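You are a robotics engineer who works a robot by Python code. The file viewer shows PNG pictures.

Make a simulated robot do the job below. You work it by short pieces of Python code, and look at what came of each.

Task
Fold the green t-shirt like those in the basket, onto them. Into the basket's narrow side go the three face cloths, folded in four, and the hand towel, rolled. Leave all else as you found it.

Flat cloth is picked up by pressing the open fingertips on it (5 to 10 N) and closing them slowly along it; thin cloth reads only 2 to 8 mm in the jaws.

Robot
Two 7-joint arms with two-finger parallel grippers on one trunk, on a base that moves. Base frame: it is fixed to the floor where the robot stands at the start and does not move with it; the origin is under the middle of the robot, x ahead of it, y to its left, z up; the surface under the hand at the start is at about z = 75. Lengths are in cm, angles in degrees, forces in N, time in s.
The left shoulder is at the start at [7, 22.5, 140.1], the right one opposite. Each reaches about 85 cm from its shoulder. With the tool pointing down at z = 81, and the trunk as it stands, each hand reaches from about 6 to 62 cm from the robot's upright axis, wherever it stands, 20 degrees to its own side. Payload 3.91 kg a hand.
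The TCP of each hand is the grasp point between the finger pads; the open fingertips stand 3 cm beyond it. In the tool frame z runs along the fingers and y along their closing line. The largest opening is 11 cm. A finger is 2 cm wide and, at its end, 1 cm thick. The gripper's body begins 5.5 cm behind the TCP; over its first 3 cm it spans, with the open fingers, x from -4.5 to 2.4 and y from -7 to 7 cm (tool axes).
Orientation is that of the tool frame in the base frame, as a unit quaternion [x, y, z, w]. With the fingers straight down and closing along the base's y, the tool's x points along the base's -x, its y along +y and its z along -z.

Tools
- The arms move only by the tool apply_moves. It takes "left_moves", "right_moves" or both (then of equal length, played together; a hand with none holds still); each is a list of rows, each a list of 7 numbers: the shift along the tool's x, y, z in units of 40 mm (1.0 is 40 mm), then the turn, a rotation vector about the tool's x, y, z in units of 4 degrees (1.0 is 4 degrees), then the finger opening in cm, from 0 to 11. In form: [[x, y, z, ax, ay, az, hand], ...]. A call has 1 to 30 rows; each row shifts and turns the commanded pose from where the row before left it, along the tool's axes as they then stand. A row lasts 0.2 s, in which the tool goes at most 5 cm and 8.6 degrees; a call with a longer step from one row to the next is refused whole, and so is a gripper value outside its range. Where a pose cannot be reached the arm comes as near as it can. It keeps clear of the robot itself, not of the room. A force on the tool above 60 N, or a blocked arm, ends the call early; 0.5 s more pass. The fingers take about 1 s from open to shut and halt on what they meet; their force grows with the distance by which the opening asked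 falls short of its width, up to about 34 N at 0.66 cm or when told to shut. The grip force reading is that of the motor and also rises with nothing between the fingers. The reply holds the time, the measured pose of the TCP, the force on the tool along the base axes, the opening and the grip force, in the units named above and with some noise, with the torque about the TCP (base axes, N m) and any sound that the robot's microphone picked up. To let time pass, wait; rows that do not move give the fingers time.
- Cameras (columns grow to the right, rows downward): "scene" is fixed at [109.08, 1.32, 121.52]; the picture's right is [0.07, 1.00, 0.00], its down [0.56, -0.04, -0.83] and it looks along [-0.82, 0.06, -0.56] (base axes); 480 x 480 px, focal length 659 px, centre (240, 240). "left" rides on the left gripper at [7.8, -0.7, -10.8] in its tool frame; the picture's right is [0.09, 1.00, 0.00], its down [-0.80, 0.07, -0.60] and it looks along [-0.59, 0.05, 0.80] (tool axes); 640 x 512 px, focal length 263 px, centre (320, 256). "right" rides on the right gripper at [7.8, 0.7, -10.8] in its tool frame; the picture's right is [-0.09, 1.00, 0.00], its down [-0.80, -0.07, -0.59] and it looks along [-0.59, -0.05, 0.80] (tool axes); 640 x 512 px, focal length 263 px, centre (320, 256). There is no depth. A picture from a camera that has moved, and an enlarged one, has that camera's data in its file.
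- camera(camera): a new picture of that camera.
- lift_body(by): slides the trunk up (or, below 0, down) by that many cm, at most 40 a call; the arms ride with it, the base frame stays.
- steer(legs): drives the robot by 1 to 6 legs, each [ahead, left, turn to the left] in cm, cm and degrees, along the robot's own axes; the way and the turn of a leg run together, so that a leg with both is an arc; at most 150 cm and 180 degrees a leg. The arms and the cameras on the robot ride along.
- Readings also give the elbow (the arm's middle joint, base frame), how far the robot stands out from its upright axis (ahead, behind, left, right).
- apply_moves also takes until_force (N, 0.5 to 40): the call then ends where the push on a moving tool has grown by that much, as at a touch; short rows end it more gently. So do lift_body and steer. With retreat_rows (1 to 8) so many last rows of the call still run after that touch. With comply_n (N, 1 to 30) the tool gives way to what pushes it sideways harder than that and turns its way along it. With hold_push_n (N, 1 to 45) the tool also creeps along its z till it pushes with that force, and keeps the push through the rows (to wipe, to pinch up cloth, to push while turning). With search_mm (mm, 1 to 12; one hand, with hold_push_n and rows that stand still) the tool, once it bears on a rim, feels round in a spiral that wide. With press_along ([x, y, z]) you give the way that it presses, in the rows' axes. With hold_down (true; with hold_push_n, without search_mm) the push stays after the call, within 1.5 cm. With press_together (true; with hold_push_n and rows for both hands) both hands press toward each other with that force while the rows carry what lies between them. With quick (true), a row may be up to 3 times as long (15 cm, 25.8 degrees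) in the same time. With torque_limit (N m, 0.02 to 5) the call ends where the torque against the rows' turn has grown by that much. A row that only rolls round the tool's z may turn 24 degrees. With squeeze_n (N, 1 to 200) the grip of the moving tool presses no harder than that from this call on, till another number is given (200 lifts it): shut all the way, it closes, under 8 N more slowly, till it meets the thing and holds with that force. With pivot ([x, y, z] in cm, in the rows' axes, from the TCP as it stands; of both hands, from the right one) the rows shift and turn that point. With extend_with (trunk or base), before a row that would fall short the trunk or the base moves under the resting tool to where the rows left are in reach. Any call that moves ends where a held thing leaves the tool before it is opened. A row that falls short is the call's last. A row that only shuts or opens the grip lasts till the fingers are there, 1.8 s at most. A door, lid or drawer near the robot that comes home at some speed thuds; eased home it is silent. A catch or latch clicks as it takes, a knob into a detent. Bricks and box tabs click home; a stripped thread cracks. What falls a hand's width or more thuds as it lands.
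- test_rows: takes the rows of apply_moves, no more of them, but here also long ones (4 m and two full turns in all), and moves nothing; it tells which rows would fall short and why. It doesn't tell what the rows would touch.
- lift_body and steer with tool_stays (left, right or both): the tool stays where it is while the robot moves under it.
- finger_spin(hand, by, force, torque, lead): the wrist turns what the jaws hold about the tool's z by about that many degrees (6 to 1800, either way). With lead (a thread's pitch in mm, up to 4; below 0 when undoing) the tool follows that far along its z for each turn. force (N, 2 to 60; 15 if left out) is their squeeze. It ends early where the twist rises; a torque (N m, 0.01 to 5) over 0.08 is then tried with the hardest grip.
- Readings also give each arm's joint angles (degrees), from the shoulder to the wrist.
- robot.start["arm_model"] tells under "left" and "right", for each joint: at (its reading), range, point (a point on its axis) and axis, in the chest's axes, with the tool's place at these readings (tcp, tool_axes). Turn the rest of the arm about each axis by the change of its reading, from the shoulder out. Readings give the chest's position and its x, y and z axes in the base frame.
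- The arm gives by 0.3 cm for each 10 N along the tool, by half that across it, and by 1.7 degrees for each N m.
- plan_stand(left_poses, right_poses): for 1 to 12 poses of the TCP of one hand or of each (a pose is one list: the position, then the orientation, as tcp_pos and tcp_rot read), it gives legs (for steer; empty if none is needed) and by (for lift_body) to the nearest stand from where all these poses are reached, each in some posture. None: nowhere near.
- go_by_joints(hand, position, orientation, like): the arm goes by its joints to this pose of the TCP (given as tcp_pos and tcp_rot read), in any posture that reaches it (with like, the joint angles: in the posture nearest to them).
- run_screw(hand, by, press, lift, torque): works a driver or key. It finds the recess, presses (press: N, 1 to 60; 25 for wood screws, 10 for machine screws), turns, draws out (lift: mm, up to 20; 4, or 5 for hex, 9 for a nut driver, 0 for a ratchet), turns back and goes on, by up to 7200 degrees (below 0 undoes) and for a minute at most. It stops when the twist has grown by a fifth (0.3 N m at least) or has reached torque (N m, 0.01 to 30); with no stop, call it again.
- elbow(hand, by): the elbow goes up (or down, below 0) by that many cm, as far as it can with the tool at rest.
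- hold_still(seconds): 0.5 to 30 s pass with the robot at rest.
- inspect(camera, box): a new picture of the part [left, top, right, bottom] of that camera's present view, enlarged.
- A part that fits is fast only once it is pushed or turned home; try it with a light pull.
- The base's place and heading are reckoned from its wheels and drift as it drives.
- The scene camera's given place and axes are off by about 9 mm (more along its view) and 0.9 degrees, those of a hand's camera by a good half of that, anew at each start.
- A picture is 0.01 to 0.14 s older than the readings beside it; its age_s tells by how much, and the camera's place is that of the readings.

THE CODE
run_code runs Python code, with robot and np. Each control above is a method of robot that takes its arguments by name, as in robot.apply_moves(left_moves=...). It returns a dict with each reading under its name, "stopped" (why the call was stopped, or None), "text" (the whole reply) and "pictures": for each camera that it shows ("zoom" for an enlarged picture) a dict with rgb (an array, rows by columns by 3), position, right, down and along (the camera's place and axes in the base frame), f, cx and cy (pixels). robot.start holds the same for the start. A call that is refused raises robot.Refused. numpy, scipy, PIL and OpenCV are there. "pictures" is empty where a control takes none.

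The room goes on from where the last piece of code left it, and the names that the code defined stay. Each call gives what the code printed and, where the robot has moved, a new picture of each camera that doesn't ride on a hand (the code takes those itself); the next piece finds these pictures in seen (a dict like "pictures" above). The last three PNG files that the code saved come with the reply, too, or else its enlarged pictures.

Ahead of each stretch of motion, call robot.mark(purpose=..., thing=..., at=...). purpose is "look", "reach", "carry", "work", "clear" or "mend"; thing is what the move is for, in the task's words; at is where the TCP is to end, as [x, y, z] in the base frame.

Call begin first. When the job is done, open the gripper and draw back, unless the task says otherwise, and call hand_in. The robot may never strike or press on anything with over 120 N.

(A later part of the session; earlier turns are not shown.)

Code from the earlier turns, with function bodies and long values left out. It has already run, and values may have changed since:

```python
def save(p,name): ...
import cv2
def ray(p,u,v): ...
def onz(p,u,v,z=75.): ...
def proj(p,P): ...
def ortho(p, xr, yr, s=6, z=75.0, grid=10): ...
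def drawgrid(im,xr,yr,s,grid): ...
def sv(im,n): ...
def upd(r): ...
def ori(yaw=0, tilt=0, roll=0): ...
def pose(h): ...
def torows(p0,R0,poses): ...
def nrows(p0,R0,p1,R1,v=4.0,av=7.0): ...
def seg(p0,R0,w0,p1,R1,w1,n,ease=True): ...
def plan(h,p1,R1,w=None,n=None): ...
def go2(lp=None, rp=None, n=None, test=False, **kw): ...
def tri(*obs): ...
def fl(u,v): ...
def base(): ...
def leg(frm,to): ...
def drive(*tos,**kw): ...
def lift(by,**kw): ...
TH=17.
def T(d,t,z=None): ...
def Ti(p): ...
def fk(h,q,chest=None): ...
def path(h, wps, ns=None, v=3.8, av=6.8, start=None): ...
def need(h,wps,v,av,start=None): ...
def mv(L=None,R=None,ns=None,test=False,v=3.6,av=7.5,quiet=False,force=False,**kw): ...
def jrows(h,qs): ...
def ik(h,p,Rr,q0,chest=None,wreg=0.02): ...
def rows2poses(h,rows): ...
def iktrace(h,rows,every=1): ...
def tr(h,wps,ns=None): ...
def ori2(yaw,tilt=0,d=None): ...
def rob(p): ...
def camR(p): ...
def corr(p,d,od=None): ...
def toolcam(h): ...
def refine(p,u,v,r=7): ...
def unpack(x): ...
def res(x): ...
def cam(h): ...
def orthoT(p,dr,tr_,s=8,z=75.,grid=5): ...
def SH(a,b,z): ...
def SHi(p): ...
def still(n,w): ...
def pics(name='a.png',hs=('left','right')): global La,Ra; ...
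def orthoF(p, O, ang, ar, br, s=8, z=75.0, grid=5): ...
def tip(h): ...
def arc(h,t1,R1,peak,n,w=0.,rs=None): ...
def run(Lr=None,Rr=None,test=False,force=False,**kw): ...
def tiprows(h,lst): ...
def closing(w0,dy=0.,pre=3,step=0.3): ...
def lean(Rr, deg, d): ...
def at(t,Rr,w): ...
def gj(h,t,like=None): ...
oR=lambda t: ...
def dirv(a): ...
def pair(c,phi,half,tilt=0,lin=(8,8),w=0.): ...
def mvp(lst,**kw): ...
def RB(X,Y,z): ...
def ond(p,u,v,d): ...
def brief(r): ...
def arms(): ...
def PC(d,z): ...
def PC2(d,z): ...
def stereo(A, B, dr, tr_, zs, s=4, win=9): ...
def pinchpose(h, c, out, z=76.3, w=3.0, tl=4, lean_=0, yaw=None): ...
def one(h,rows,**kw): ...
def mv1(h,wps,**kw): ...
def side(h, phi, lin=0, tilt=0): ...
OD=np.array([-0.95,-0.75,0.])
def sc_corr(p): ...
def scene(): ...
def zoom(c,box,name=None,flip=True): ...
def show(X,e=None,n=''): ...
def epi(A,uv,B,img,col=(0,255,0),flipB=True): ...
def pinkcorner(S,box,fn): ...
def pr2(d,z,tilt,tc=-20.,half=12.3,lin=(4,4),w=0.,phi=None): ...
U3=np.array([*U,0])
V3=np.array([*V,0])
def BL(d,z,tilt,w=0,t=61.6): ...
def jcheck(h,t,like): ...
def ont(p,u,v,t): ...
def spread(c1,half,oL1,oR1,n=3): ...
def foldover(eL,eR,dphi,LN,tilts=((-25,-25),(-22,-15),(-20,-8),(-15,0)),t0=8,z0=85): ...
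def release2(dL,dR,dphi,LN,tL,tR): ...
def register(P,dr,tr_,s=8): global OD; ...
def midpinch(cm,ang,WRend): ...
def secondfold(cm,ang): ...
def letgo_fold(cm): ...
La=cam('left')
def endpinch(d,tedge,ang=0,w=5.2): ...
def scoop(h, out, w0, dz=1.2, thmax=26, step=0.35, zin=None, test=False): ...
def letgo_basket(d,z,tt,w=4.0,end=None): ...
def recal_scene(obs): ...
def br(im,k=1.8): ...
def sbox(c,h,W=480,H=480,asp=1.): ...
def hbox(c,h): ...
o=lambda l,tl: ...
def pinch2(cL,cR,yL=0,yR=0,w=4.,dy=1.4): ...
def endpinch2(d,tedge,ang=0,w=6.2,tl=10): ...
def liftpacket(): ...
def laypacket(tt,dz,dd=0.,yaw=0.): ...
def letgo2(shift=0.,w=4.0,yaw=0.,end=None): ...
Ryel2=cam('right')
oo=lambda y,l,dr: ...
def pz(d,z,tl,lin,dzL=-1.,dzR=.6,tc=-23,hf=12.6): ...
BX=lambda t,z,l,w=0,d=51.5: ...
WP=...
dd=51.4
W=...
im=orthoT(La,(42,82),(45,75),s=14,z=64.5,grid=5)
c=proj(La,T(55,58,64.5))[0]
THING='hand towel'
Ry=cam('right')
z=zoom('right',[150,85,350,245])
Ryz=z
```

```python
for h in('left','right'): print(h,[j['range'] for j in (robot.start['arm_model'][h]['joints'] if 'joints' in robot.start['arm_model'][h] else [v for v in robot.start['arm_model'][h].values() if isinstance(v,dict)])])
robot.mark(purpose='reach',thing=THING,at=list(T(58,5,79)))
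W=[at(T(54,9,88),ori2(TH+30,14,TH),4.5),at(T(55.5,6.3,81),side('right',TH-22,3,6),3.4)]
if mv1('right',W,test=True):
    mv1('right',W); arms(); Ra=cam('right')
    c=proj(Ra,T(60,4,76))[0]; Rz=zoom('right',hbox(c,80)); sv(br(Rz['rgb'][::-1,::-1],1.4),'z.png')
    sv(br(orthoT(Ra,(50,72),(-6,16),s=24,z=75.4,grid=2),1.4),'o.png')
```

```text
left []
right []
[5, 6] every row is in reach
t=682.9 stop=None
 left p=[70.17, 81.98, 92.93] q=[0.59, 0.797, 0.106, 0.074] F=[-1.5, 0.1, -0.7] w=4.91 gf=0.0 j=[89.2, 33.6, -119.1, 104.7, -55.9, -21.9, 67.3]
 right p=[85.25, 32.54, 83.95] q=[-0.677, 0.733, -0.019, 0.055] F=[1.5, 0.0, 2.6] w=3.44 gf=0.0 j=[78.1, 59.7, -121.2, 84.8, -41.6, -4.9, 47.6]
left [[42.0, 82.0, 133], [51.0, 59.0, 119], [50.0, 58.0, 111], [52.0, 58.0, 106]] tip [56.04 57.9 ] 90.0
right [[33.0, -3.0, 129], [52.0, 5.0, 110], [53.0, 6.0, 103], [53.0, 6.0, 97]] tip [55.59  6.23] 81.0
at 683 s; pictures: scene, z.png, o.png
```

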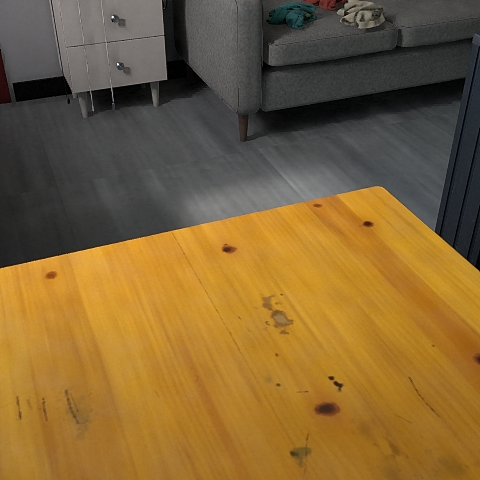

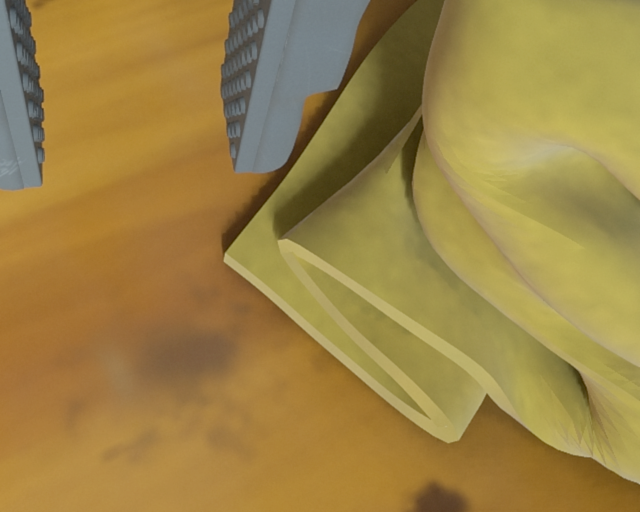

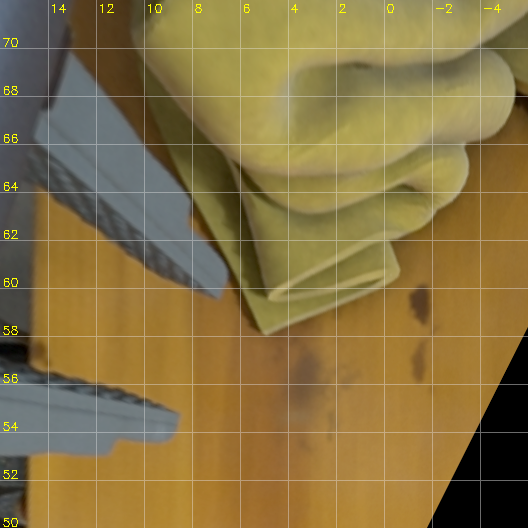

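```python
show(*tri((Ryz,*fl(370,468)),(Rz,*fl(225,258))),n='corner'); show(*tri((Ryz,*fl(374,420)),(Rz,*fl(281,241))),n='E')
show(*tri((Ryz,*fl(493,371)),(Rz,*fl(453,440))),n='fold1')
am=robot.start['arm_model']['right']; print(type(am), am if len(str(am))<2500 else str(am)[:2500])
```

```text
corner d,t,z= [58.3  5.1 75.2] [2.7, 3.1]
E d,t,z= [59.3  4.6 76.1] [1.4, 1.7]
fold1 d,t,z= [60.5 -0.6 75.8] [3.0, 4.4]
<class 'dict'> {'at': [-4.35, 1.13, -13.53, 100.71, 0.41, -96.06, 13.01], 'range': [[-66.0, 170.0], [-23.0, 147.0], [-147.0, 147.0], [2.0, 144.0], [-84.0, 84.0], [-115.0, 115.0], [-172.0, 172.0]], 'point': [[6.58, -15.54, 0.03], [6.58, -22.54, 0.03], [5.92, -22.72, -8.94], [6.33, -22.66, -30.03], [34.08, -15.96, -28.85], [41.34, -14.26, -28.02], [41.37, -14.25, -33.52]], 'axis': [[0.0, -1.0, -0.0003], [-0.9973, 0.0, 0.0729], [-0.0729, -0.0194, -0.9972], [0.2347, -0.9721, 0.0018], [0.1085, 0.0244, -0.9938], [0.2279, -0.9737, 0.001], [0.0057, 0.0003, -1.0]], 'slides': [False, False, False, False, False, False, False], 'tcp': [41.44, -14.25, -47.02], 'tool_axes': [[-1.0, -0.0028, -0.0057], [-0.0028, 1.0, 0.0003], [0.0057, 0.0003, -1.0]]}
at 683 s; pictures: none, as the robot has not moved
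```

```python
w=4.0
c=np.array([58.3,5.1])+np.array([np.cos(np.radians(-20)),np.sin(np.radians(-20))])*(w/2-.7)
mv1('right',[at(T(c[0]-.5,c[1]+.1,78.6),side('right',TH-20,2,10),w),at(T(*c,76.6),side('right',TH-20,0,11),w)],ns=[2,2])
r=one('right',still(8,w),hold_push_n=7); print(tip('right')[2]); z1=zoom('right',[220,110,420,270])
r=scoop('right',TH-20+180,w,dz=.9,thmax=22); z2=zoom('right',[220,110,420,270]); sv(br(np.hstack([z1['rgb'],z2['rgb']]),1.3),'a.png'); arms()
```

```text
t=684.2 stop=None
 left p=[70.16, 81.99, 92.92] q=[0.59, 0.797, 0.106, 0.074] F=[-0.9, 0.9, -0.8] w=4.91 gf=0.2 j=[89.2, 33.6, -119.1, 104.7, -55.9, -22.0, 67.3]
 right p=[89.17, 32.37, 79.57] q=[-0.684, 0.723, -0.068, 0.067] F=[0.8, 1.6, 1.1] w=4.05 gf=0.1 j=[71.4, 50.7, -120.9, 71.5, -35.3, -6.2, 45.5]
t=686.2 stop=None
 left p=[70.13, 82.0, 92.92] q=[0.59, 0.797, 0.106, 0.074] F=[-0.9, 0.8, -0.8] w=4.91 gf=0.2 j=[89.2, 33.6, -119.2, 104.7, -55.8, -21.9, 67.3]
 right p=[89.31, 32.33, 78.78] q=[-0.683, 0.724, -0.07, 0.067] F=[0.5, 0.1, 3.6] w=4.05 gf=0.0 j=[70.1, 49.6, -120.8, 69.5, -34.4, -5.7, 45.3]
75.83633095812826
t=689.0 stop=None
 left p=[70.1, 82.03, 92.92] q=[0.59, 0.797, 0.105, 0.075] F=[-0.8, 1.0, -1.0] w=4.91 gf=0.0 j=[89.1, 33.5, -119.1, 104.6, -55.8, -21.9, 67.2]
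 right p=[90.27, 32.35, 78.39] q=[-0.673, 0.713, -0.142, 0.133] F=[1.4, -0.1, 9.1] w=0.6 gf=30.6 j=[67.5, 51.9, -121.4, 74.1, -23.1, -17.7, 43.8]
left [[41.0, 82.0, 133], [51.0, 59.0, 119], [50.0, 58.0, 111], [51.0, 58.0, 106]] tip [55.99 57.96] 90.0
right [[34.0, -1.0, 125], [51.0, 6.0, 103], [53.0, 7.0, 96], [55.0, 6.0, 91]] tip [61.06  4.14] 75.6
at 689 s; pictures: scene, a.png
```

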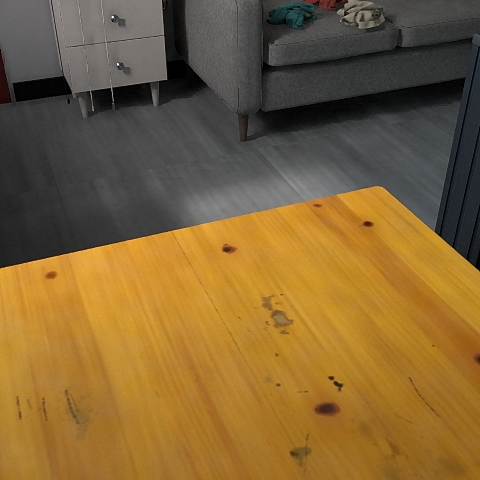

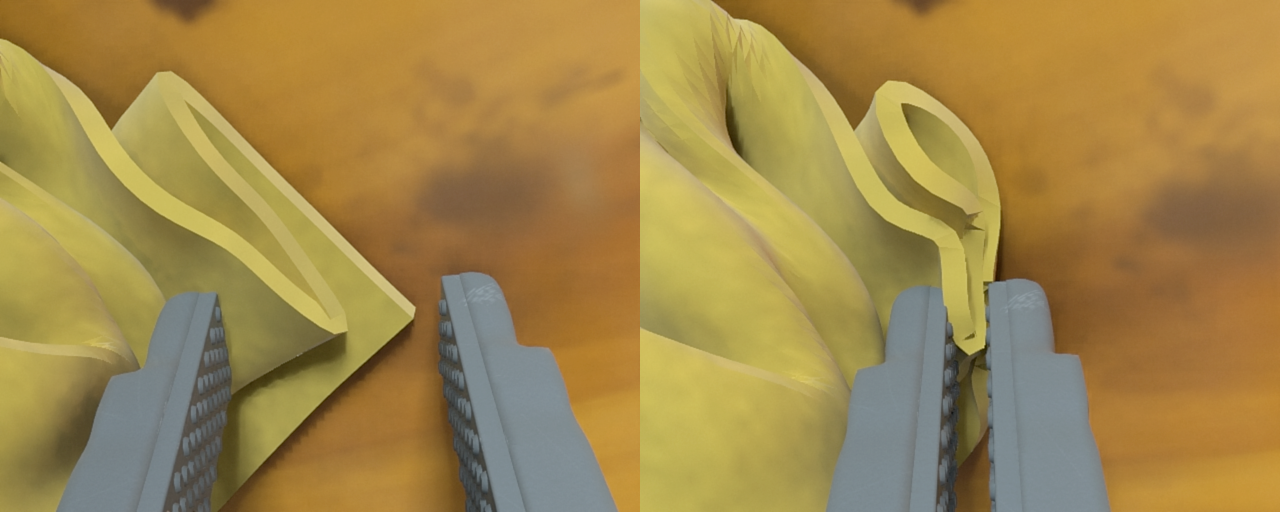

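```python
robot.mark(purpose='carry',thing=THING,at=list(T(52,5,126)))
W=[at(T(59,4.5,83),side('right',TH-18,0,24),0),at(T(55,5,100),side('right',TH-10,5,32),0),at(T(53,5,115),side('right',TH,10,45),0)]
if mv1('right',W,test=True,ns=[3,6,6]):
    mv1('right',W,ns=[3,6,6]); lift(10); arms(); pics()
```

```text
[3, 6, 6] every row is in reach
t=692.5 stop=None
 left p=[70.16, 81.98, 92.92] q=[0.59, 0.797, 0.106, 0.074] F=[-0.4, 0.4, -0.6] w=4.91 gf=0.1 j=[89.2, 33.5, -119.1, 104.4, -55.8, -21.7, 67.1]
 right p=[81.78, 29.52, 116.89] q=[0.761, -0.522, 0.159, -0.351] F=[1.8, 1.4, -2.0] w=0.57 gf=29.7 j=[103.3, 117.3, -94.8, 132.0, -53.8, -0.9, 11.2]
t=694.3 stop=None
 left p=[70.18, 81.97, 102.89] q=[0.59, 0.797, 0.106, 0.074] F=[-1.1, 0.5, -1.2] w=4.91 gf=0.0 j=[88.8, 33.5, -119.0, 104.2, -55.7, -21.9, 66.8]
 right p=[81.83, 29.47, 126.83] q=[0.761, -0.523, 0.158, -0.351] F=[1.8, 2.1, -2.0] w=0.57 gf=29.2 j=[104.2, 117.4, -95.9, 132.0, -53.9, -1.2, 10.8]
 chest [30.29, 55.3, 144.13] [49.9, 101.2, 142.6] [40.5, 6.2, 141.0]
left [[41.0, 82.0, 143], [51.0, 59.0, 129], [50.0, 58.0, 121], [52.0, 58.0, 116]] tip [56.05 57.89] 100.0
right [[5.0, -6.0, 141], [32.0, -1.0, 146], [38.0, 1.0, 140], [41.0, 2.0, 136]] tip [53.14  4.78] 124.7
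at 695 s; pictures: scene, a.png
```

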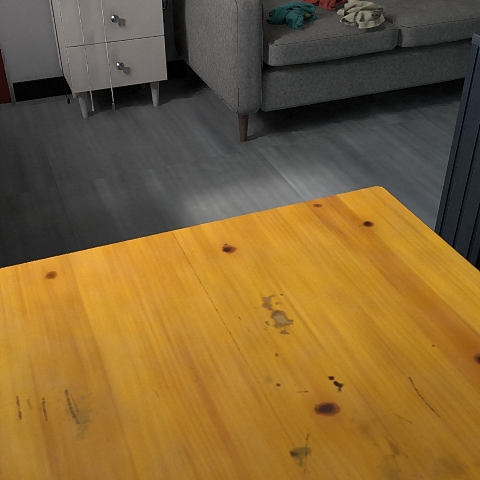

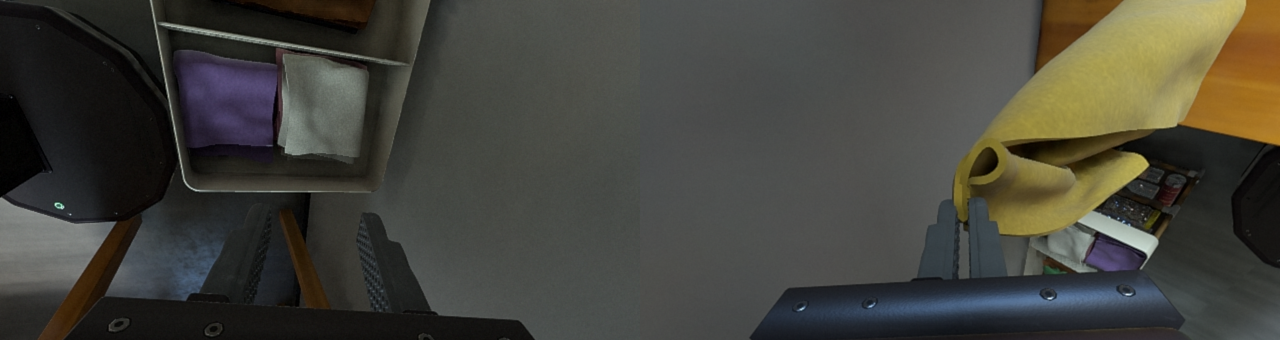

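```python
p,Rr=pose('right')
print(mv1('right',[(p+V3*37-U3*1,Rr,0)],test=True))
robot.mark(purpose='carry',thing=THING,at=list(T(21,-27,127)))
r=drive([*T(-22,33),TH],[*T(-23,12),TH]); print(Ti(base())); arms(); pics()
```

```text
[11] right hand would fall short: row 4, 5, 6, 7, 8, 9, 10, 11 (row 4: joint 4 at its end (1 is at the shoulder); short by 3.2 cm and 0.0 degrees; another posture of the arm reaches the last pose; with extend_with the robot looks for a place from which the rows are in reach)
False
t=702.0 stop=None
 left p=[49.45, 40.92, 102.99] q=[0.6, 0.79, 0.105, 0.075] F=[-2.0, 2.6, -0.8] w=4.91 gf=0.0 j=[88.8, 33.6, -119.0, 104.3, -55.8, -21.9, 66.9]
 right p=[59.79, -11.85, 126.83] q=[0.754, -0.532, 0.163, -0.35] F=[1.9, 3.4, -1.0] w=0.57 gf=29.5 j=[104.2, 117.4, -95.8, 132.0, -54.0, -1.2, 10.8]
 base [8.34, 15.56, 16.3] out [51.0, 26.0, 45.0, 56.0]
[-23.28  12.44]
left [[10.0, 49.0, 143], [19.0, 26.0, 129], [18.0, 25.0, 121], [20.0, 25.0, 116]] tip [24.22 24.68] 100.1
right [[-29.0, -38.0, 141], [-1.0, -33.0, 146], [4.0, -32.0, 140], [8.0, -31.0, 136]] tip [ 20.   -28.34] 124.7
at 703 s; pictures: scene, a.png
```

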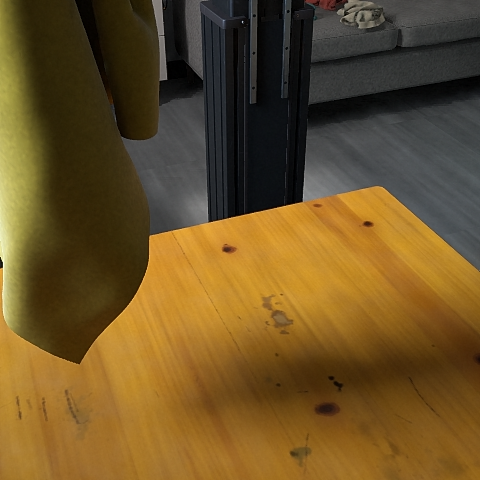

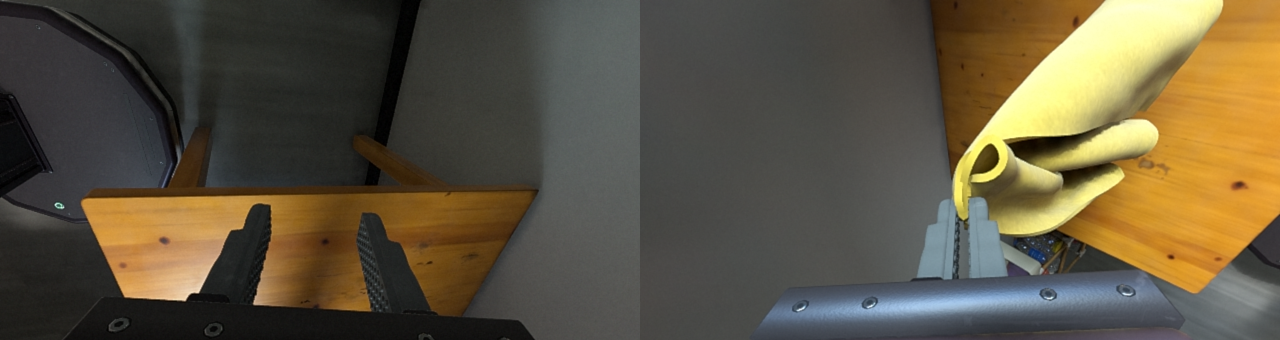

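```python
tp=tip('right')
for lin,tl in((45,35),(55,25),(40,25)):
    o=side('right',TH,lin,tl)
    print(lin,tl,mv1('right',[at(tp+V3*16+U3*3,o,0),at(tp+V3*38+U3*2,o,0)],test=True))
s=scene(); Ra=cam('right'); sv(br(Ra['rgb'],1.2),'r.png')
for d in(18,21,24): print(ond(s,80,363,d))
```

```text
[5, 7] every row is in reach
45 35 True
[7, 7] every row is in reach
55 25 True
[5, 7] every row is in reach
40 25 True
[ 18.   -31.1   73.63]
[ 21.   -31.23  76.52]
[ 24.   -31.36  79.4 ]
at 707 s; pictures: scene, r.png
```

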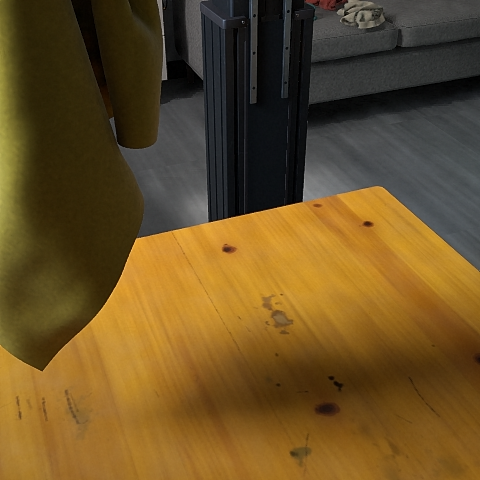

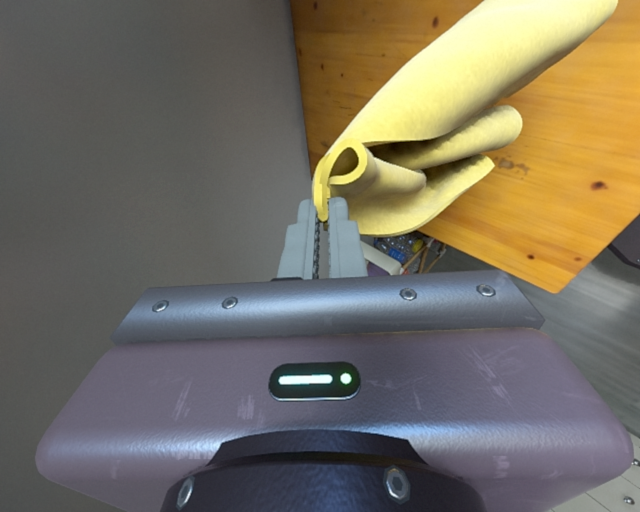

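```python
robot.mark(purpose='carry',thing=THING,at=list(T(22,-24,127)))
WR=[at(T(22.5,-24,125),side('right',TH,42,30),0)]
WL=[at(RB(42,29,100),side('left',TH,62,5),5)]
if mv(WL,WR,test=True,ns=[11]):
    mv(WL,WR,ns=[11])
    r=drive([*T(-23,-2),TH],[*T(-20,-25),TH],tool_stays='right'); print(Ti(base())); arms()
    robot.hold_still(seconds=2)
    s=scene(); La=cam('left'); Ra=cam('right'); sv(br(s['rgb'],1.6),'z.png'); sv(br(La['rgb'][::-1,::-1],1.6),'l.png'); sv(br(Ra['rgb'][::-1,::-1],1.2),'r.png')
```

```text
[11] every row is in reach
t=710.3 stop=None
 left p=[39.66, 57.79, 101.39] q=[0.528, 0.675, -0.276, 0.435] F=[-0.9, 2.3, -0.7] w=4.91 gf=0.1 j=[68.5, 68.8, -119.0, 76.7, -13.0, 60.9, 25.7]
 right p=[62.32, -7.92, 126.95] q=[0.78, -0.462, -0.135, -0.399] F=[4.4, -1.3, -2.1] w=0.57 gf=29.7 j=[101.2, 97.2, -97.4, 104.5, -59.6, 38.1, 6.8]
t=719.2 stop=None
 left p=[53.26, 23.55, 101.28] q=[0.521, 0.68, -0.272, 0.438] F=[-0.6, 1.6, -0.5] w=4.91 gf=0.0 j=[70.2, 68.4, -122.1, 76.7, -9.8, 61.0, 27.8]
 right p=[62.51, -7.89, 126.93] q=[0.781, -0.462, -0.133, -0.399] F=[4.0, -0.1, -0.6] w=0.57 gf=29.1 j=[101.1, 56.1, -101.7, 135.8, -36.1, -12.5, 63.2]
 base [23.08, -19.74, 17.4] out [47.0, 26.0, 57.0, 53.0]
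[-19.5  -25.63]
left [[-1.0, 25.0, 139], [17.0, 24.0, 117], [21.0, 24.0, 110], [21.0, 19.0, 108]] tip [22.19  4.3 ] 99.9
right [[6.0, -71.0, 147], [13.0, -44.0, 144], [14.0, -39.0, 139], [16.0, -35.0, 136]] tip [ 22.79 -23.82] 125.0
at 721 s; pictures: scene, z.png, l.png, r.png
```

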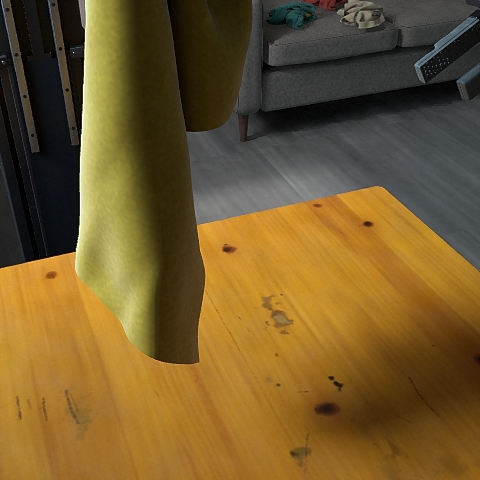

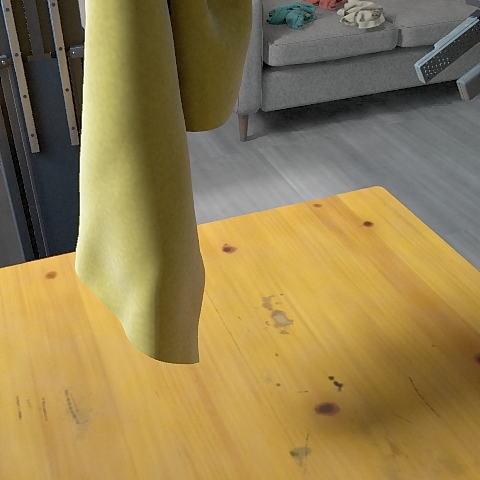

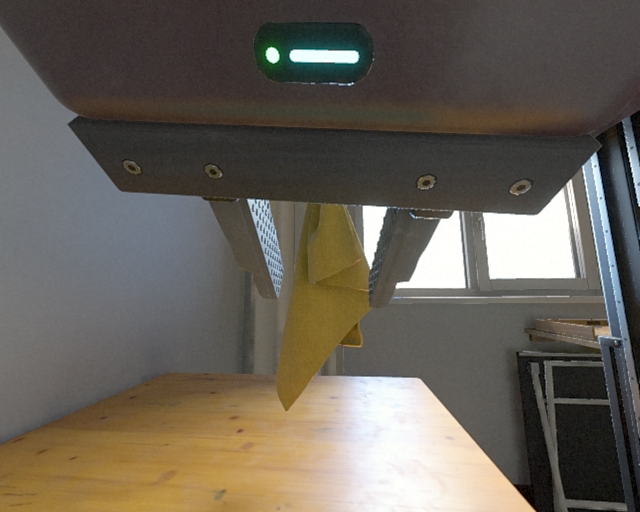

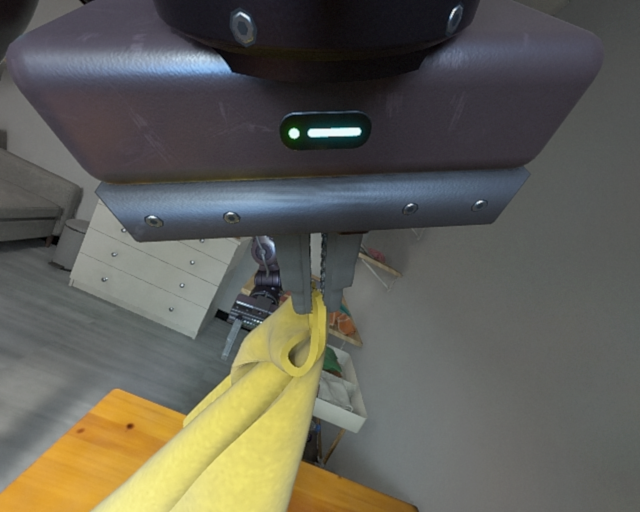

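```python
Lz=zoom('left',[170,85,470,325]); sv(br(Lz['rgb'][::-1,::-1],1.7),'l.png')
Lz2=zoom('left',[240,155,440,315]); sv(br(Lz2['rgb'][::-1,::-1],1.7),'l2.png')
S=zoom('scene',[0,0,400,400]); sv(br(S['rgb'],1.7),'z.png')
```

```text
at 721 s; pictures: l.png, l2.png, z.png
```

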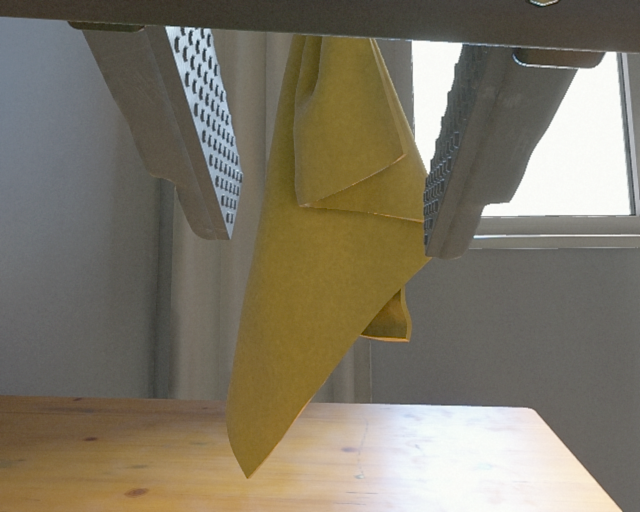

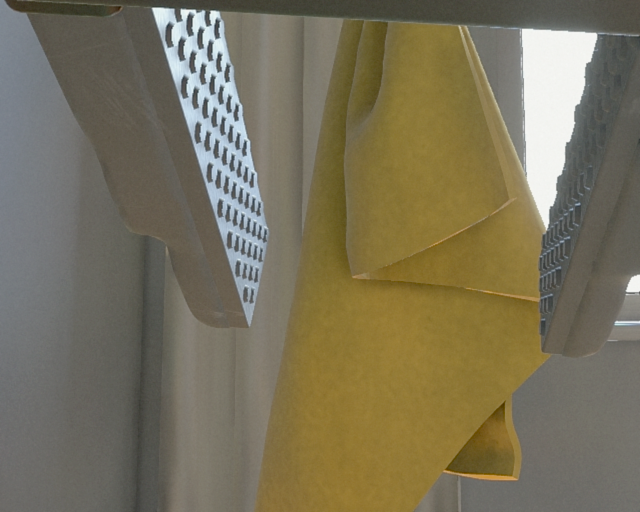

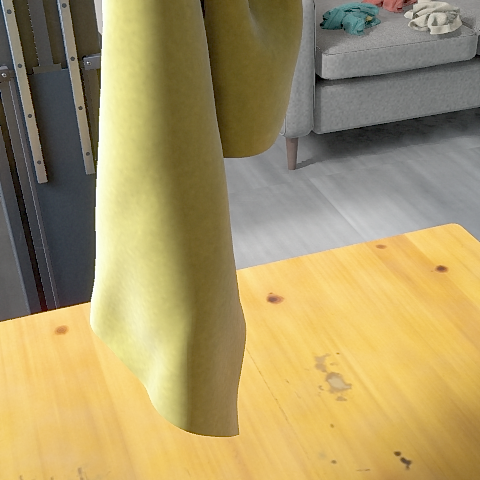

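```python
p,Rr=pose('left'); zc=zoom('scene',[390,25,480,115]); im=br(zc['rgb'],1.6).copy(); TL=(tip('left'),Rr)
for q in [tip('left')+Rr.apply([0,y,0]) for y in(-2.45,2.45)]: cv2.circle(im,tuple(int(v) for v in proj(zc,q)[0]),3,(255,0,0),-1)
sv(im,'z.png')
show(*tri((Lz,*fl(247,478)),(S,238,436)),n='lowest')
for t in(-20,-24,-28,-32): print('c2',ont(Lz,*fl(409,341),t).round(1),proj(S,T(*ont(Lz,*fl(409,341),t)))[0].round(0))
for t in(-12,-15,-18,-21): print('side',ont(Lz,*fl(404,155),t).round(1),proj(S,T(*ont(Lz,*fl(404,155),t)))[0].round(0),fl(*proj(Ra,T(*ont(Lz,*fl(404,155),t)))[0].round(0)))
show(*tri((Lz,*fl(300,206)),(S,262,150)),n='fold')
```

```text
lowest d,t,z= [ 29.8 -22.4  82.1] [6.7, 6.0]
c2 [ 18.1 -20.   92.1] [212. 222.]
c2 [ 17.8 -24.   91.3] [160. 239.]
c2 [ 17.5 -28.   90.6] [106. 255.]
c2 [ 17.1 -32.   89.8] [ 52. 272.]
side [ 18.8 -12.  103.6] [318.  61.] (np.float64(193.0), np.float64(407.0))
side [ 18.5 -15.  104. ] [276.  59.] (np.float64(180.0), np.float64(425.0))
side [ 18.3 -18.  104.4] [232.  58.] (np.float64(165.0), np.float64(448.0))
side [ 18.  -21.  104.8] [187.  56.] (np.float64(144.0), np.float64(477.0))
fold d,t,z= [ 25.3 -18.5 101. ] [1.8, 2.0]
at 721 s; pictures: z.png
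```

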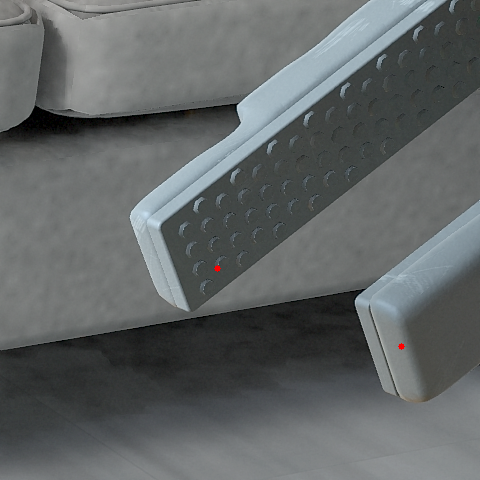

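```python
recal_scene([(TL[0]+TL[1].apply([0,-2.45,0]),zc,174,266),(TL[0]+TL[1].apply([0,2.45,0]),zc,370,347)]); print(OD)
robot.mark(purpose='work',thing=THING,at=list(T(17,-26,122)))
oe=lean(ori(TH-10,42),8,TH-90)
WR=[at(T(21,-25,123),lean(lean(ori(TH+45),42,TH+45),18,TH-45),0),at(T(19,-27,120.5),oe,0)]
WL=[at(T(20,3,96),side('left',TH,56,5),4.5),at(T(19,1,92),side('left',TH,48,5),4.5)]
WR2=[at(T(18,-27,117.5),oe,0),at(T(24,-27,112),oe,0),at(T(32,-27,105),oe,0),at(T(40,-27,98),oe,0),at(T(47,-27,91.5),oe,0),at(T(53,-27,85),oe,0)]
print(mv1('right',WR+WR2,test=True,ns=[6,6,2,2,3,3,3,3])); print(mv(WL,WR,test=True,ns=[8,8]))
```

```text
shift [0.07 0.61] res [ 7.4  2.3 -6.9 -1.3]
[-1.06 -1.92  0.  ]
[6, 6, 2, 2, 3, 3, 3, 3] right hand would fall short: row 8, 9, 10, 11, 12, 13, 14, 15, 16, 17, 18, 19, 20, 26, 27, 28 (row 8: joint 5, 7 at its end (1 is at the shoulder); short by 0.5 cm and 8.0 degrees; the last pose is in reach with the trunk moved by -25.0 cm; with extend_with the robot looks for a place from which the rows are in reach)
False
[8, 8] right hand would fall short: row 10, 11, 12, 13, 14, 15, 16 (row 10: joint 5, 7 at its end (1 is at the shoulder); short by 0.3 cm and 4.0 degrees; the last pose is in reach with the trunk moved by -20.0 cm; with extend_with the robot looks for a place from which the rows are in reach)
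False
at 721 s; pictures: scene
```

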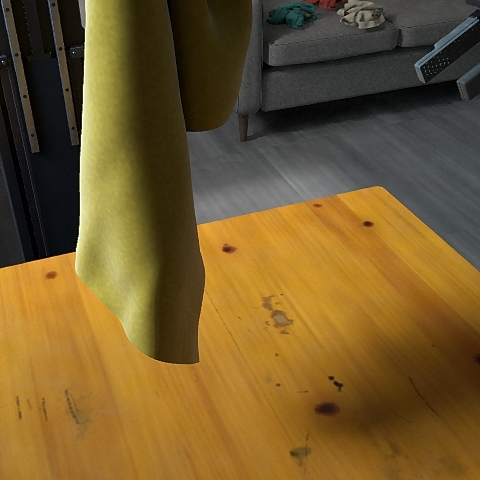

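```python
def trailpath(yaw,a,st):
    oe=lean(lean(ori(TH+yaw),42,TH+yaw),8,TH+yaw-90); u=np.array([np.cos(np.radians(a)),np.sin(np.radians(a))]); st=np.array(st,float)
    o2=lean(ori(TH+yaw),42,TH+yaw-10)
    A=[at(T(*(st+u*1),121),oe,0)]
    B=[at(T(*(st+u*s),z),oe if s<20 else o2,0) for s,z in((0,117.5),(6,112),(14,105),(22,98),(29,91.5),(35,85))]
    return A,B
for yaw,a,st in((20,25,(18,-36)),(30,30,(18,-38)),(40,35,(18,-40))):
    A,B=trailpath(yaw,a,st); print(yaw,mv1('right',A+B,test=True,ns=[12,2,2,3,3,3,3]))
```

```text
[12, 2, 2, 3, 3, 3, 3] right hand would fall short: row 5, 6, 7, 8, 9, 10, 11, 27, 28 (row 5: joint 4, 5 at its end (1 is at the shoulder); short by 0.7 cm and 3.0 degrees; the last pose is in reach with the trunk moved by -15.0 cm; with extend_with the robot looks for a place from which the rows are in reach)
20 False
[12, 2, 2, 3, 3, 3, 3] right hand would fall short: row 5, 6, 7, 8, 9, 10, 11, 27, 28 (row 5: joint 4, 5 at its end (1 is at the shoulder); short by 0.7 cm and 3.0 degrees; the last pose is in reach with the trunk moved by -10.0 cm; with extend_with the robot looks for a place from which the rows are in reach)
30 False
[12, 2, 2, 3, 3, 3, 3] right hand would fall short: row 5, 6, 7, 8, 9, 10, 12, 28 (row 5: joint 4, 5 at its end (1 is at the shoulder); short by 0.6 cm and 2.0 degrees; the last pose is in reach with the trunk moved by -10.0 cm; with extend_with the robot looks for a place from which the rows are in reach)
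40 False
at 721 s; pictures: scene
```

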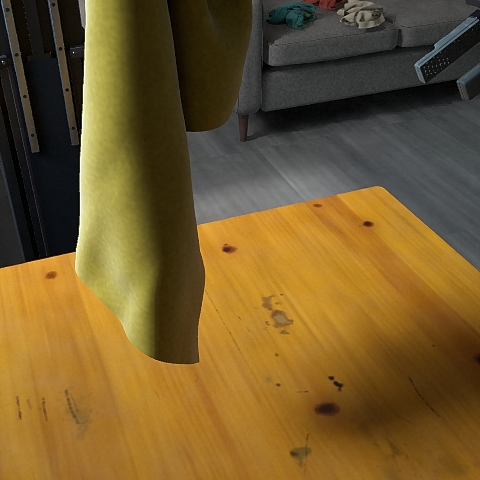

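```python
def trailpath(yaw,a,st):
    oe=lean(lean(ori(TH+yaw),38,TH+yaw),5,TH+yaw-90); u=np.array([np.cos(np.radians(a)),np.sin(np.radians(a))]); st=np.array(st,float)
    o2=lean(ori(TH+yaw),42,TH+yaw-5)
    A=[at(T(*(st+u*1),120.5),oe,0)]
    B=[at(T(*(st+u*s),z),oe if s<15 else o2,0) for s,z in((0,117.5),(6,112),(13,106),(20,100),(26,95))]
    return A,B
for yaw,a,st in((20,30,(25,-36)),(30,32,(25,-37)),(40,35,(25,-38))):
    A,B=trailpath(yaw,a,st); ok=mv1('right',A+B,test=True,ns=[12,2,2,3,3,3]); print(yaw,ok)
    if ok: break
if ok:
    robot.mark(purpose='work',thing=THING,at=[float(x) for x in A[0][0]])
    mv([at(T(22,-4,92),side('left',TH,50,5),4.5)],A,ns=[14]); arms(); robot.hold_still(seconds=3)
    S=zoom('scene',[0,80,400,480]); sv(br(S['rgb'],1.7),'z.png')
    Lz=zoom('left',[170,110,470,350]); sv(br(Lz['rgb'][::-1,::-1],1.7),'l.png')
```

```text
[12, 2, 2, 3, 3, 3] every row is in reach
20 True
t=725.2 stop=None
 left p=[55.63, 15.23, 93.93] q=[0.554, 0.717, -0.221, 0.361] F=[-2.0, 3.3, -1.7] w=4.62 gf=0.1 j=[65.0, 58.4, -120.9, 81.5, -9.9, 37.4, 29.1]
 right p=[67.78, -16.94, 122.9] q=[-0.314, 0.891, 0.062, 0.321] F=[3.1, 2.7, 0.7] w=0.56 gf=29.2 j=[103.2, 47.3, -101.0, 137.0, -72.4, -31.9, 155.0]
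left [[2.0, 22.0, 136], [18.0, 15.0, 113], [21.0, 13.0, 106], [21.0, 9.0, 103]] tip [22.01 -4.  ] 92.0
right [[9.0, -68.0, 149], [12.0, -40.0, 145], [12.0, -39.0, 138], [16.0, -38.0, 134]] tip [ 25.87 -35.59] 120.5
at 729 s; pictures: scene, z.png, l.png
```

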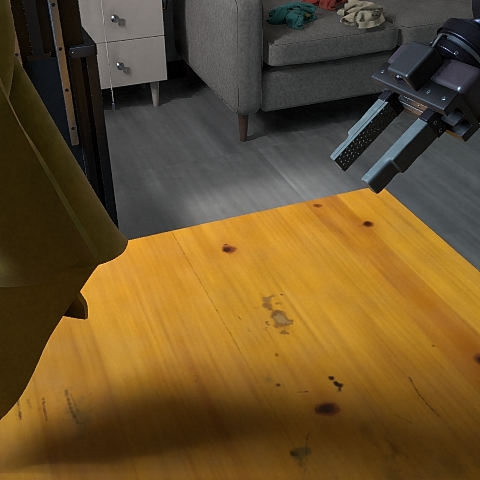

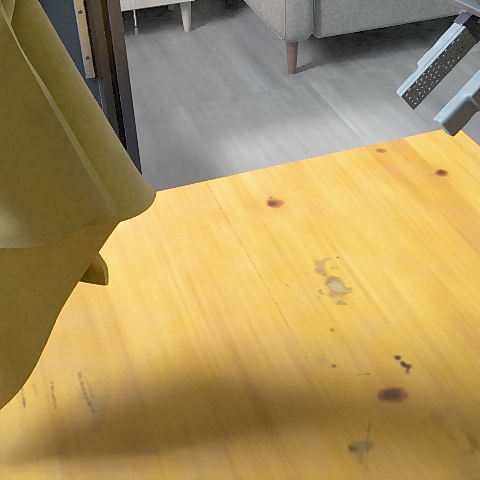

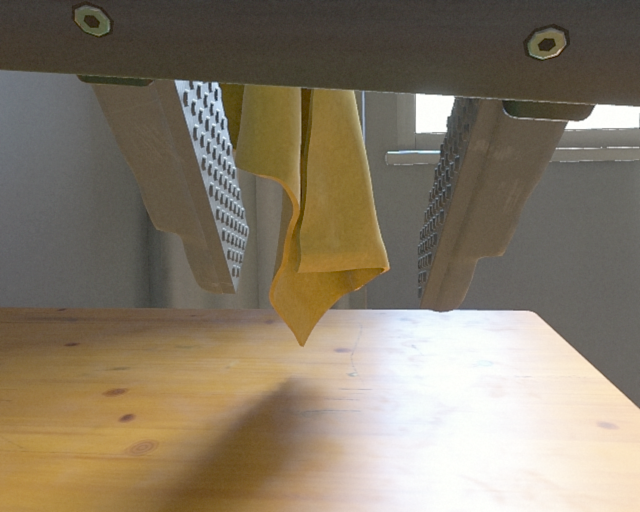

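```python
show(*tri((Lz,*fl(299,272)),(S,108,284)),n='C4'); print(ont(Lz,*fl(303,346),-40))
p,Rr=pose('right'); u=np.array([np.cos(np.radians(42)),np.sin(np.radians(42))]); st=np.array([25.5,-36.])
o2=lean(ori(TH+30),42,TH+25)
B=[at(T(*(st+u*s),z),o,0) for s,z,o in((0,117.5,Rr),(6,112,Rr),(13,106,o2),(20,99.5,o2),(25,93,o2))]
pL,RL=pose('left'); eL=at(T(20,3,97),side('left',TH,50,5),4.5)
WL=[(pL+(eL[0]-pL)*s,RL,4.5) for s in(.1,.35,.65,.9,1)]
robot.mark(purpose='work',thing=THING,at=[float(x) for x in B[-1][0]])
if mv(WL,B,test=True,ns=[2,3,3,3,3]):
    mv(WL,B,ns=[2,3,3,3,3]); arms(); s=scene(); pics()
    Lz=zoom('left',[170,110,470,350]); sv(br(Lz['rgb'][::-1,::-1],1.5),'l.png')
```

```text
C4 d,t,z= [ 25.8 -29.6  86.5] [8.4, 9.0]
[ 26.26 -40.    78.03]
[2, 3, 3, 3, 3] every row is in reach
t=732.1 stop=None
 left p=[51.62, 21.25, 98.93] q=[0.554, 0.717, -0.221, 0.361] F=[-0.2, 1.4, -0.6] w=4.62 gf=0.0 j=[74.5, 71.1, -124.3, 87.4, -19.4, 43.1, 21.8]
 right p=[80.48, 3.7, 95.29] q=[-0.37, 0.856, 0.115, 0.342] F=[1.5, 0.3, -0.2] w=0.56 gf=29.2 j=[68.6, 5.5, -117.9, 58.9, -15.2, -24.6, 107.8]
left [[-2.0, 25.0, 140], [16.0, 21.0, 118], [18.0, 20.0, 111], [19.0, 16.0, 108]] tip [19.93  2.93] 97.0
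right [[15.0, -49.0, 132], [28.0, -30.0, 115], [30.0, -25.0, 110], [34.0, -24.0, 105]] tip [ 44.08 -19.14] 93.1
at 732 s; pictures: scene, a.png, l.png
```

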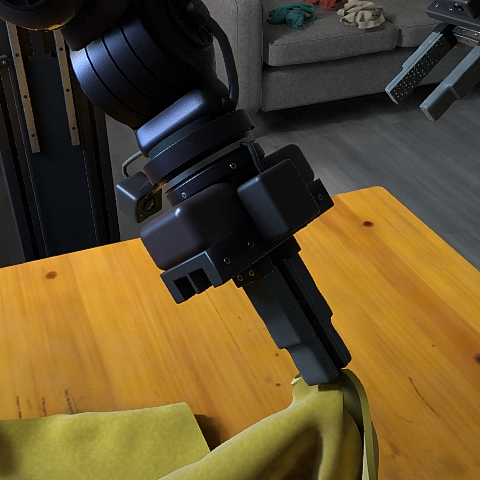

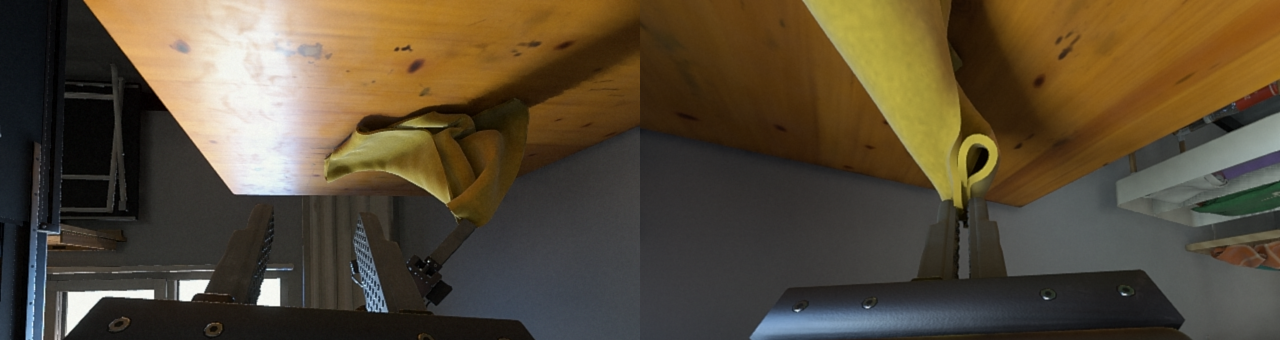

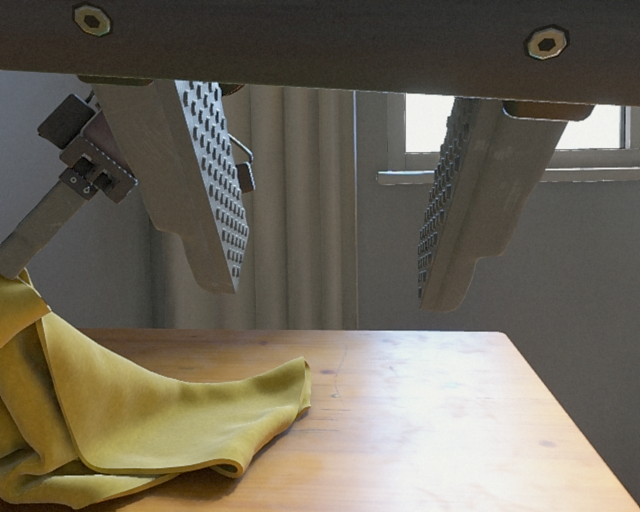

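```python
p,Rr=pose('right'); o3=lean(ori(TH+32),48,TH+25)
W=[at(T(45,-19,87),o3,0),at(T(45,-19,86.5),o3,3.5),at(T(41,-23,93),o3,4),at(T(31,-37,93),lean(ori(TH+55),22,TH+25),4),at(T(24,-45,86),side('right',TH,5,8),4)]
robot.mark(purpose='reach',thing=THING,at=list(T(25,-44,79)))
if mv1('right',W,test=True,ns=[2,3,3,5,5]):
    mv1('right',W,ns=[2,3,3,5,5]); arms(); s=scene(); pics()
    sv(br(orthoT(Ra,(12,52),(-58,-14),s=14,z=75.4,grid=2),1.2),'o.png')
    c=proj(Ra,T(27,-41,76))[0]; Rz=zoom('right',hbox(c,100)); sv(br(Rz['rgb'][::-1,::-1],1.1),'z.png')
```

```text
[2, 3, 3, 5, 5] every row is in reach
t=736.4 stop=None
 left p=[51.61, 21.29, 98.91] q=[0.554, 0.717, -0.221, 0.361] F=[-0.5, 1.7, -1.6] w=4.62 gf=0.1 j=[74.4, 71.0, -124.4, 87.0, -19.3, 43.4, 21.8]
 right p=[70.19, -26.08, 88.97] q=[0.805, -0.588, 0.004, -0.082] F=[2.6, 0.8, -0.3] w=3.98 gf=0.1 j=[72.4, 39.9, -125.1, 89.2, -33.6, -15.1, 45.3]
left [[-2.0, 25.0, 140], [16.0, 21.0, 118], [18.0, 20.0, 111], [19.0, 16.0, 108]] tip [19.93  2.97] 97.0
right [[10.0, -66.0, 136], [21.0, -49.0, 115], [21.0, -47.0, 108], [22.0, -47.0, 102]] tip [ 24.1  -45.19] 86.0
at 736 s; pictures: scene, a.png, o.png, z.png
```

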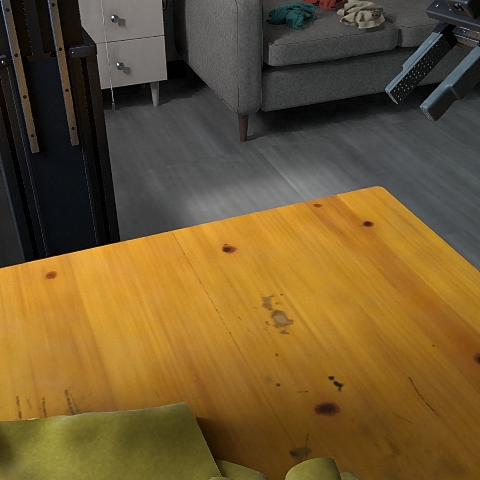

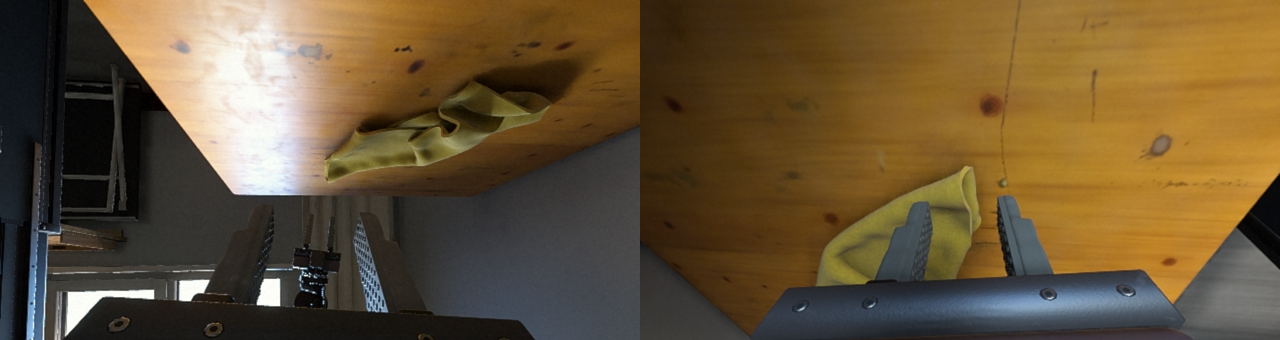

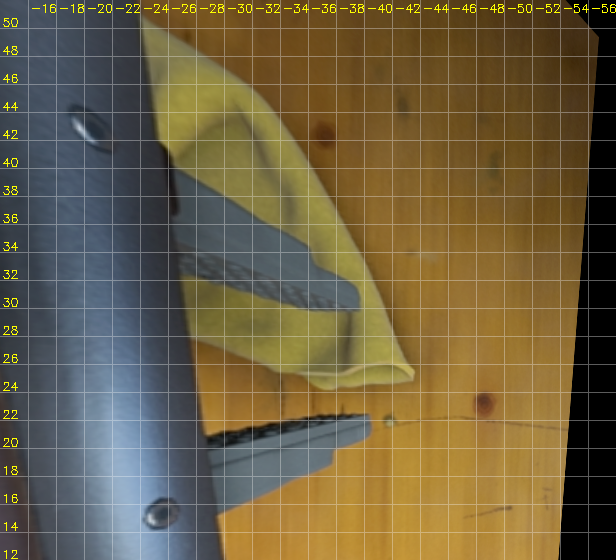

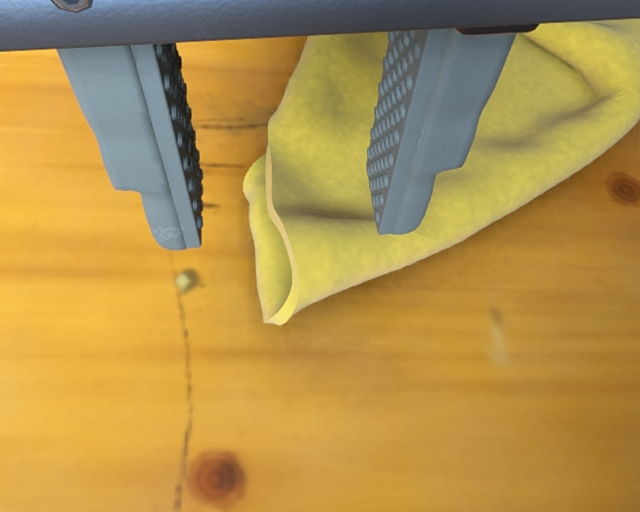

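```python
c=proj(Ra,T(25,-38,76))[0]; Rz=zoom('right',hbox(c,44)); sv(br(Rz['rgb'][::-1,::-1],1.1),'r.png')
c=proj(La,T(27,-33,76))[0]; Lz=zoom('left',hbox(c,44)); sv(br(Lz['rgb'][::-1,::-1],1.6),'l.png')
c=proj(La,T(42,-22,77))[0]; Lz2=zoom('left',hbox(c,80)); sv(br(Lz2['rgb'][::-1,::-1],1.8),'l2.png')
```

```text
at 736 s; pictures: r.png, l.png, l2.png
```

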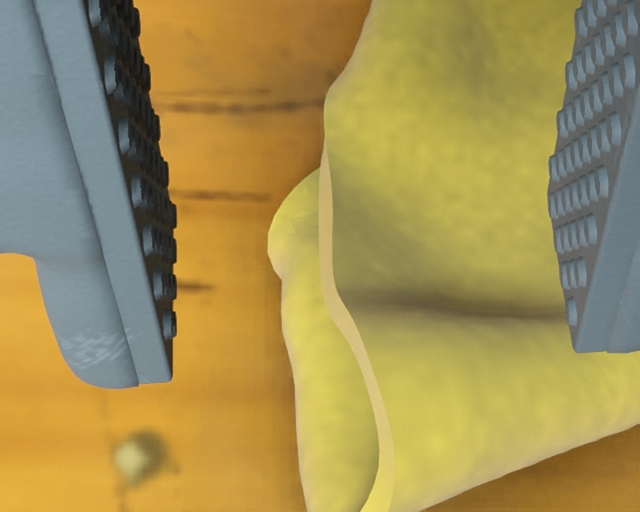

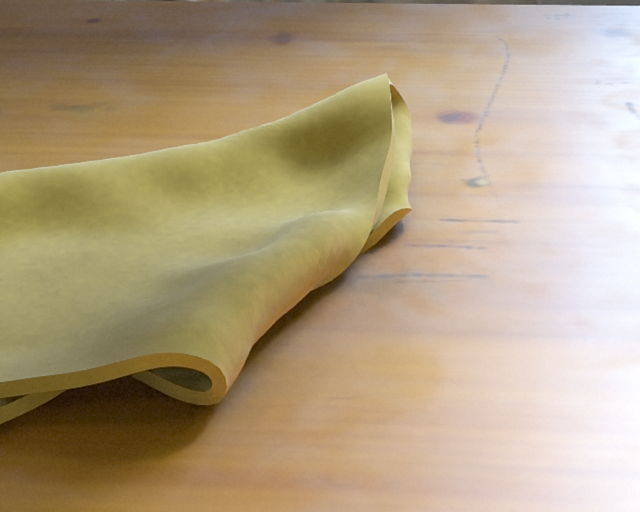

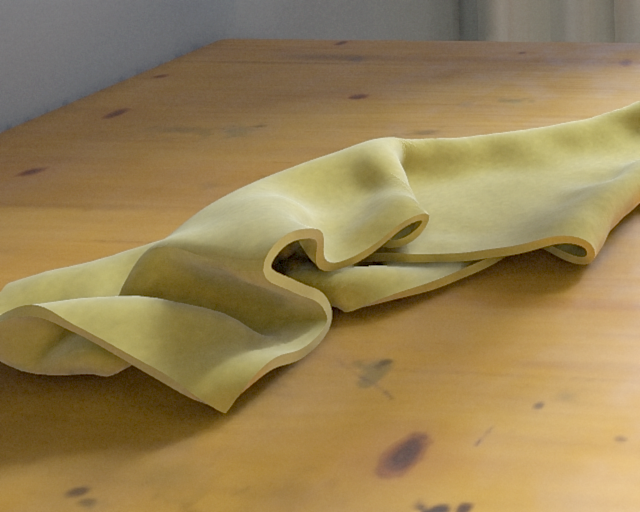

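```python
show(onz(Lz2,*fl(227,412),75.1),n='C1')
sv(br(orthoT(La,(20,64),(-45,-2),s=13,z=75.4,grid=2),1.6),'o.png')
c=proj(La,T(50,-14,77))[0]; Lz3=zoom('left',hbox(c,50)); sv(br(Lz3['rgb'][::-1,::-1],1.9),'l.png')
```

```text
C1 d,t,z= [ 41.3 -13.6  75.1] None
at 736 s; pictures: o.png, l.png
```

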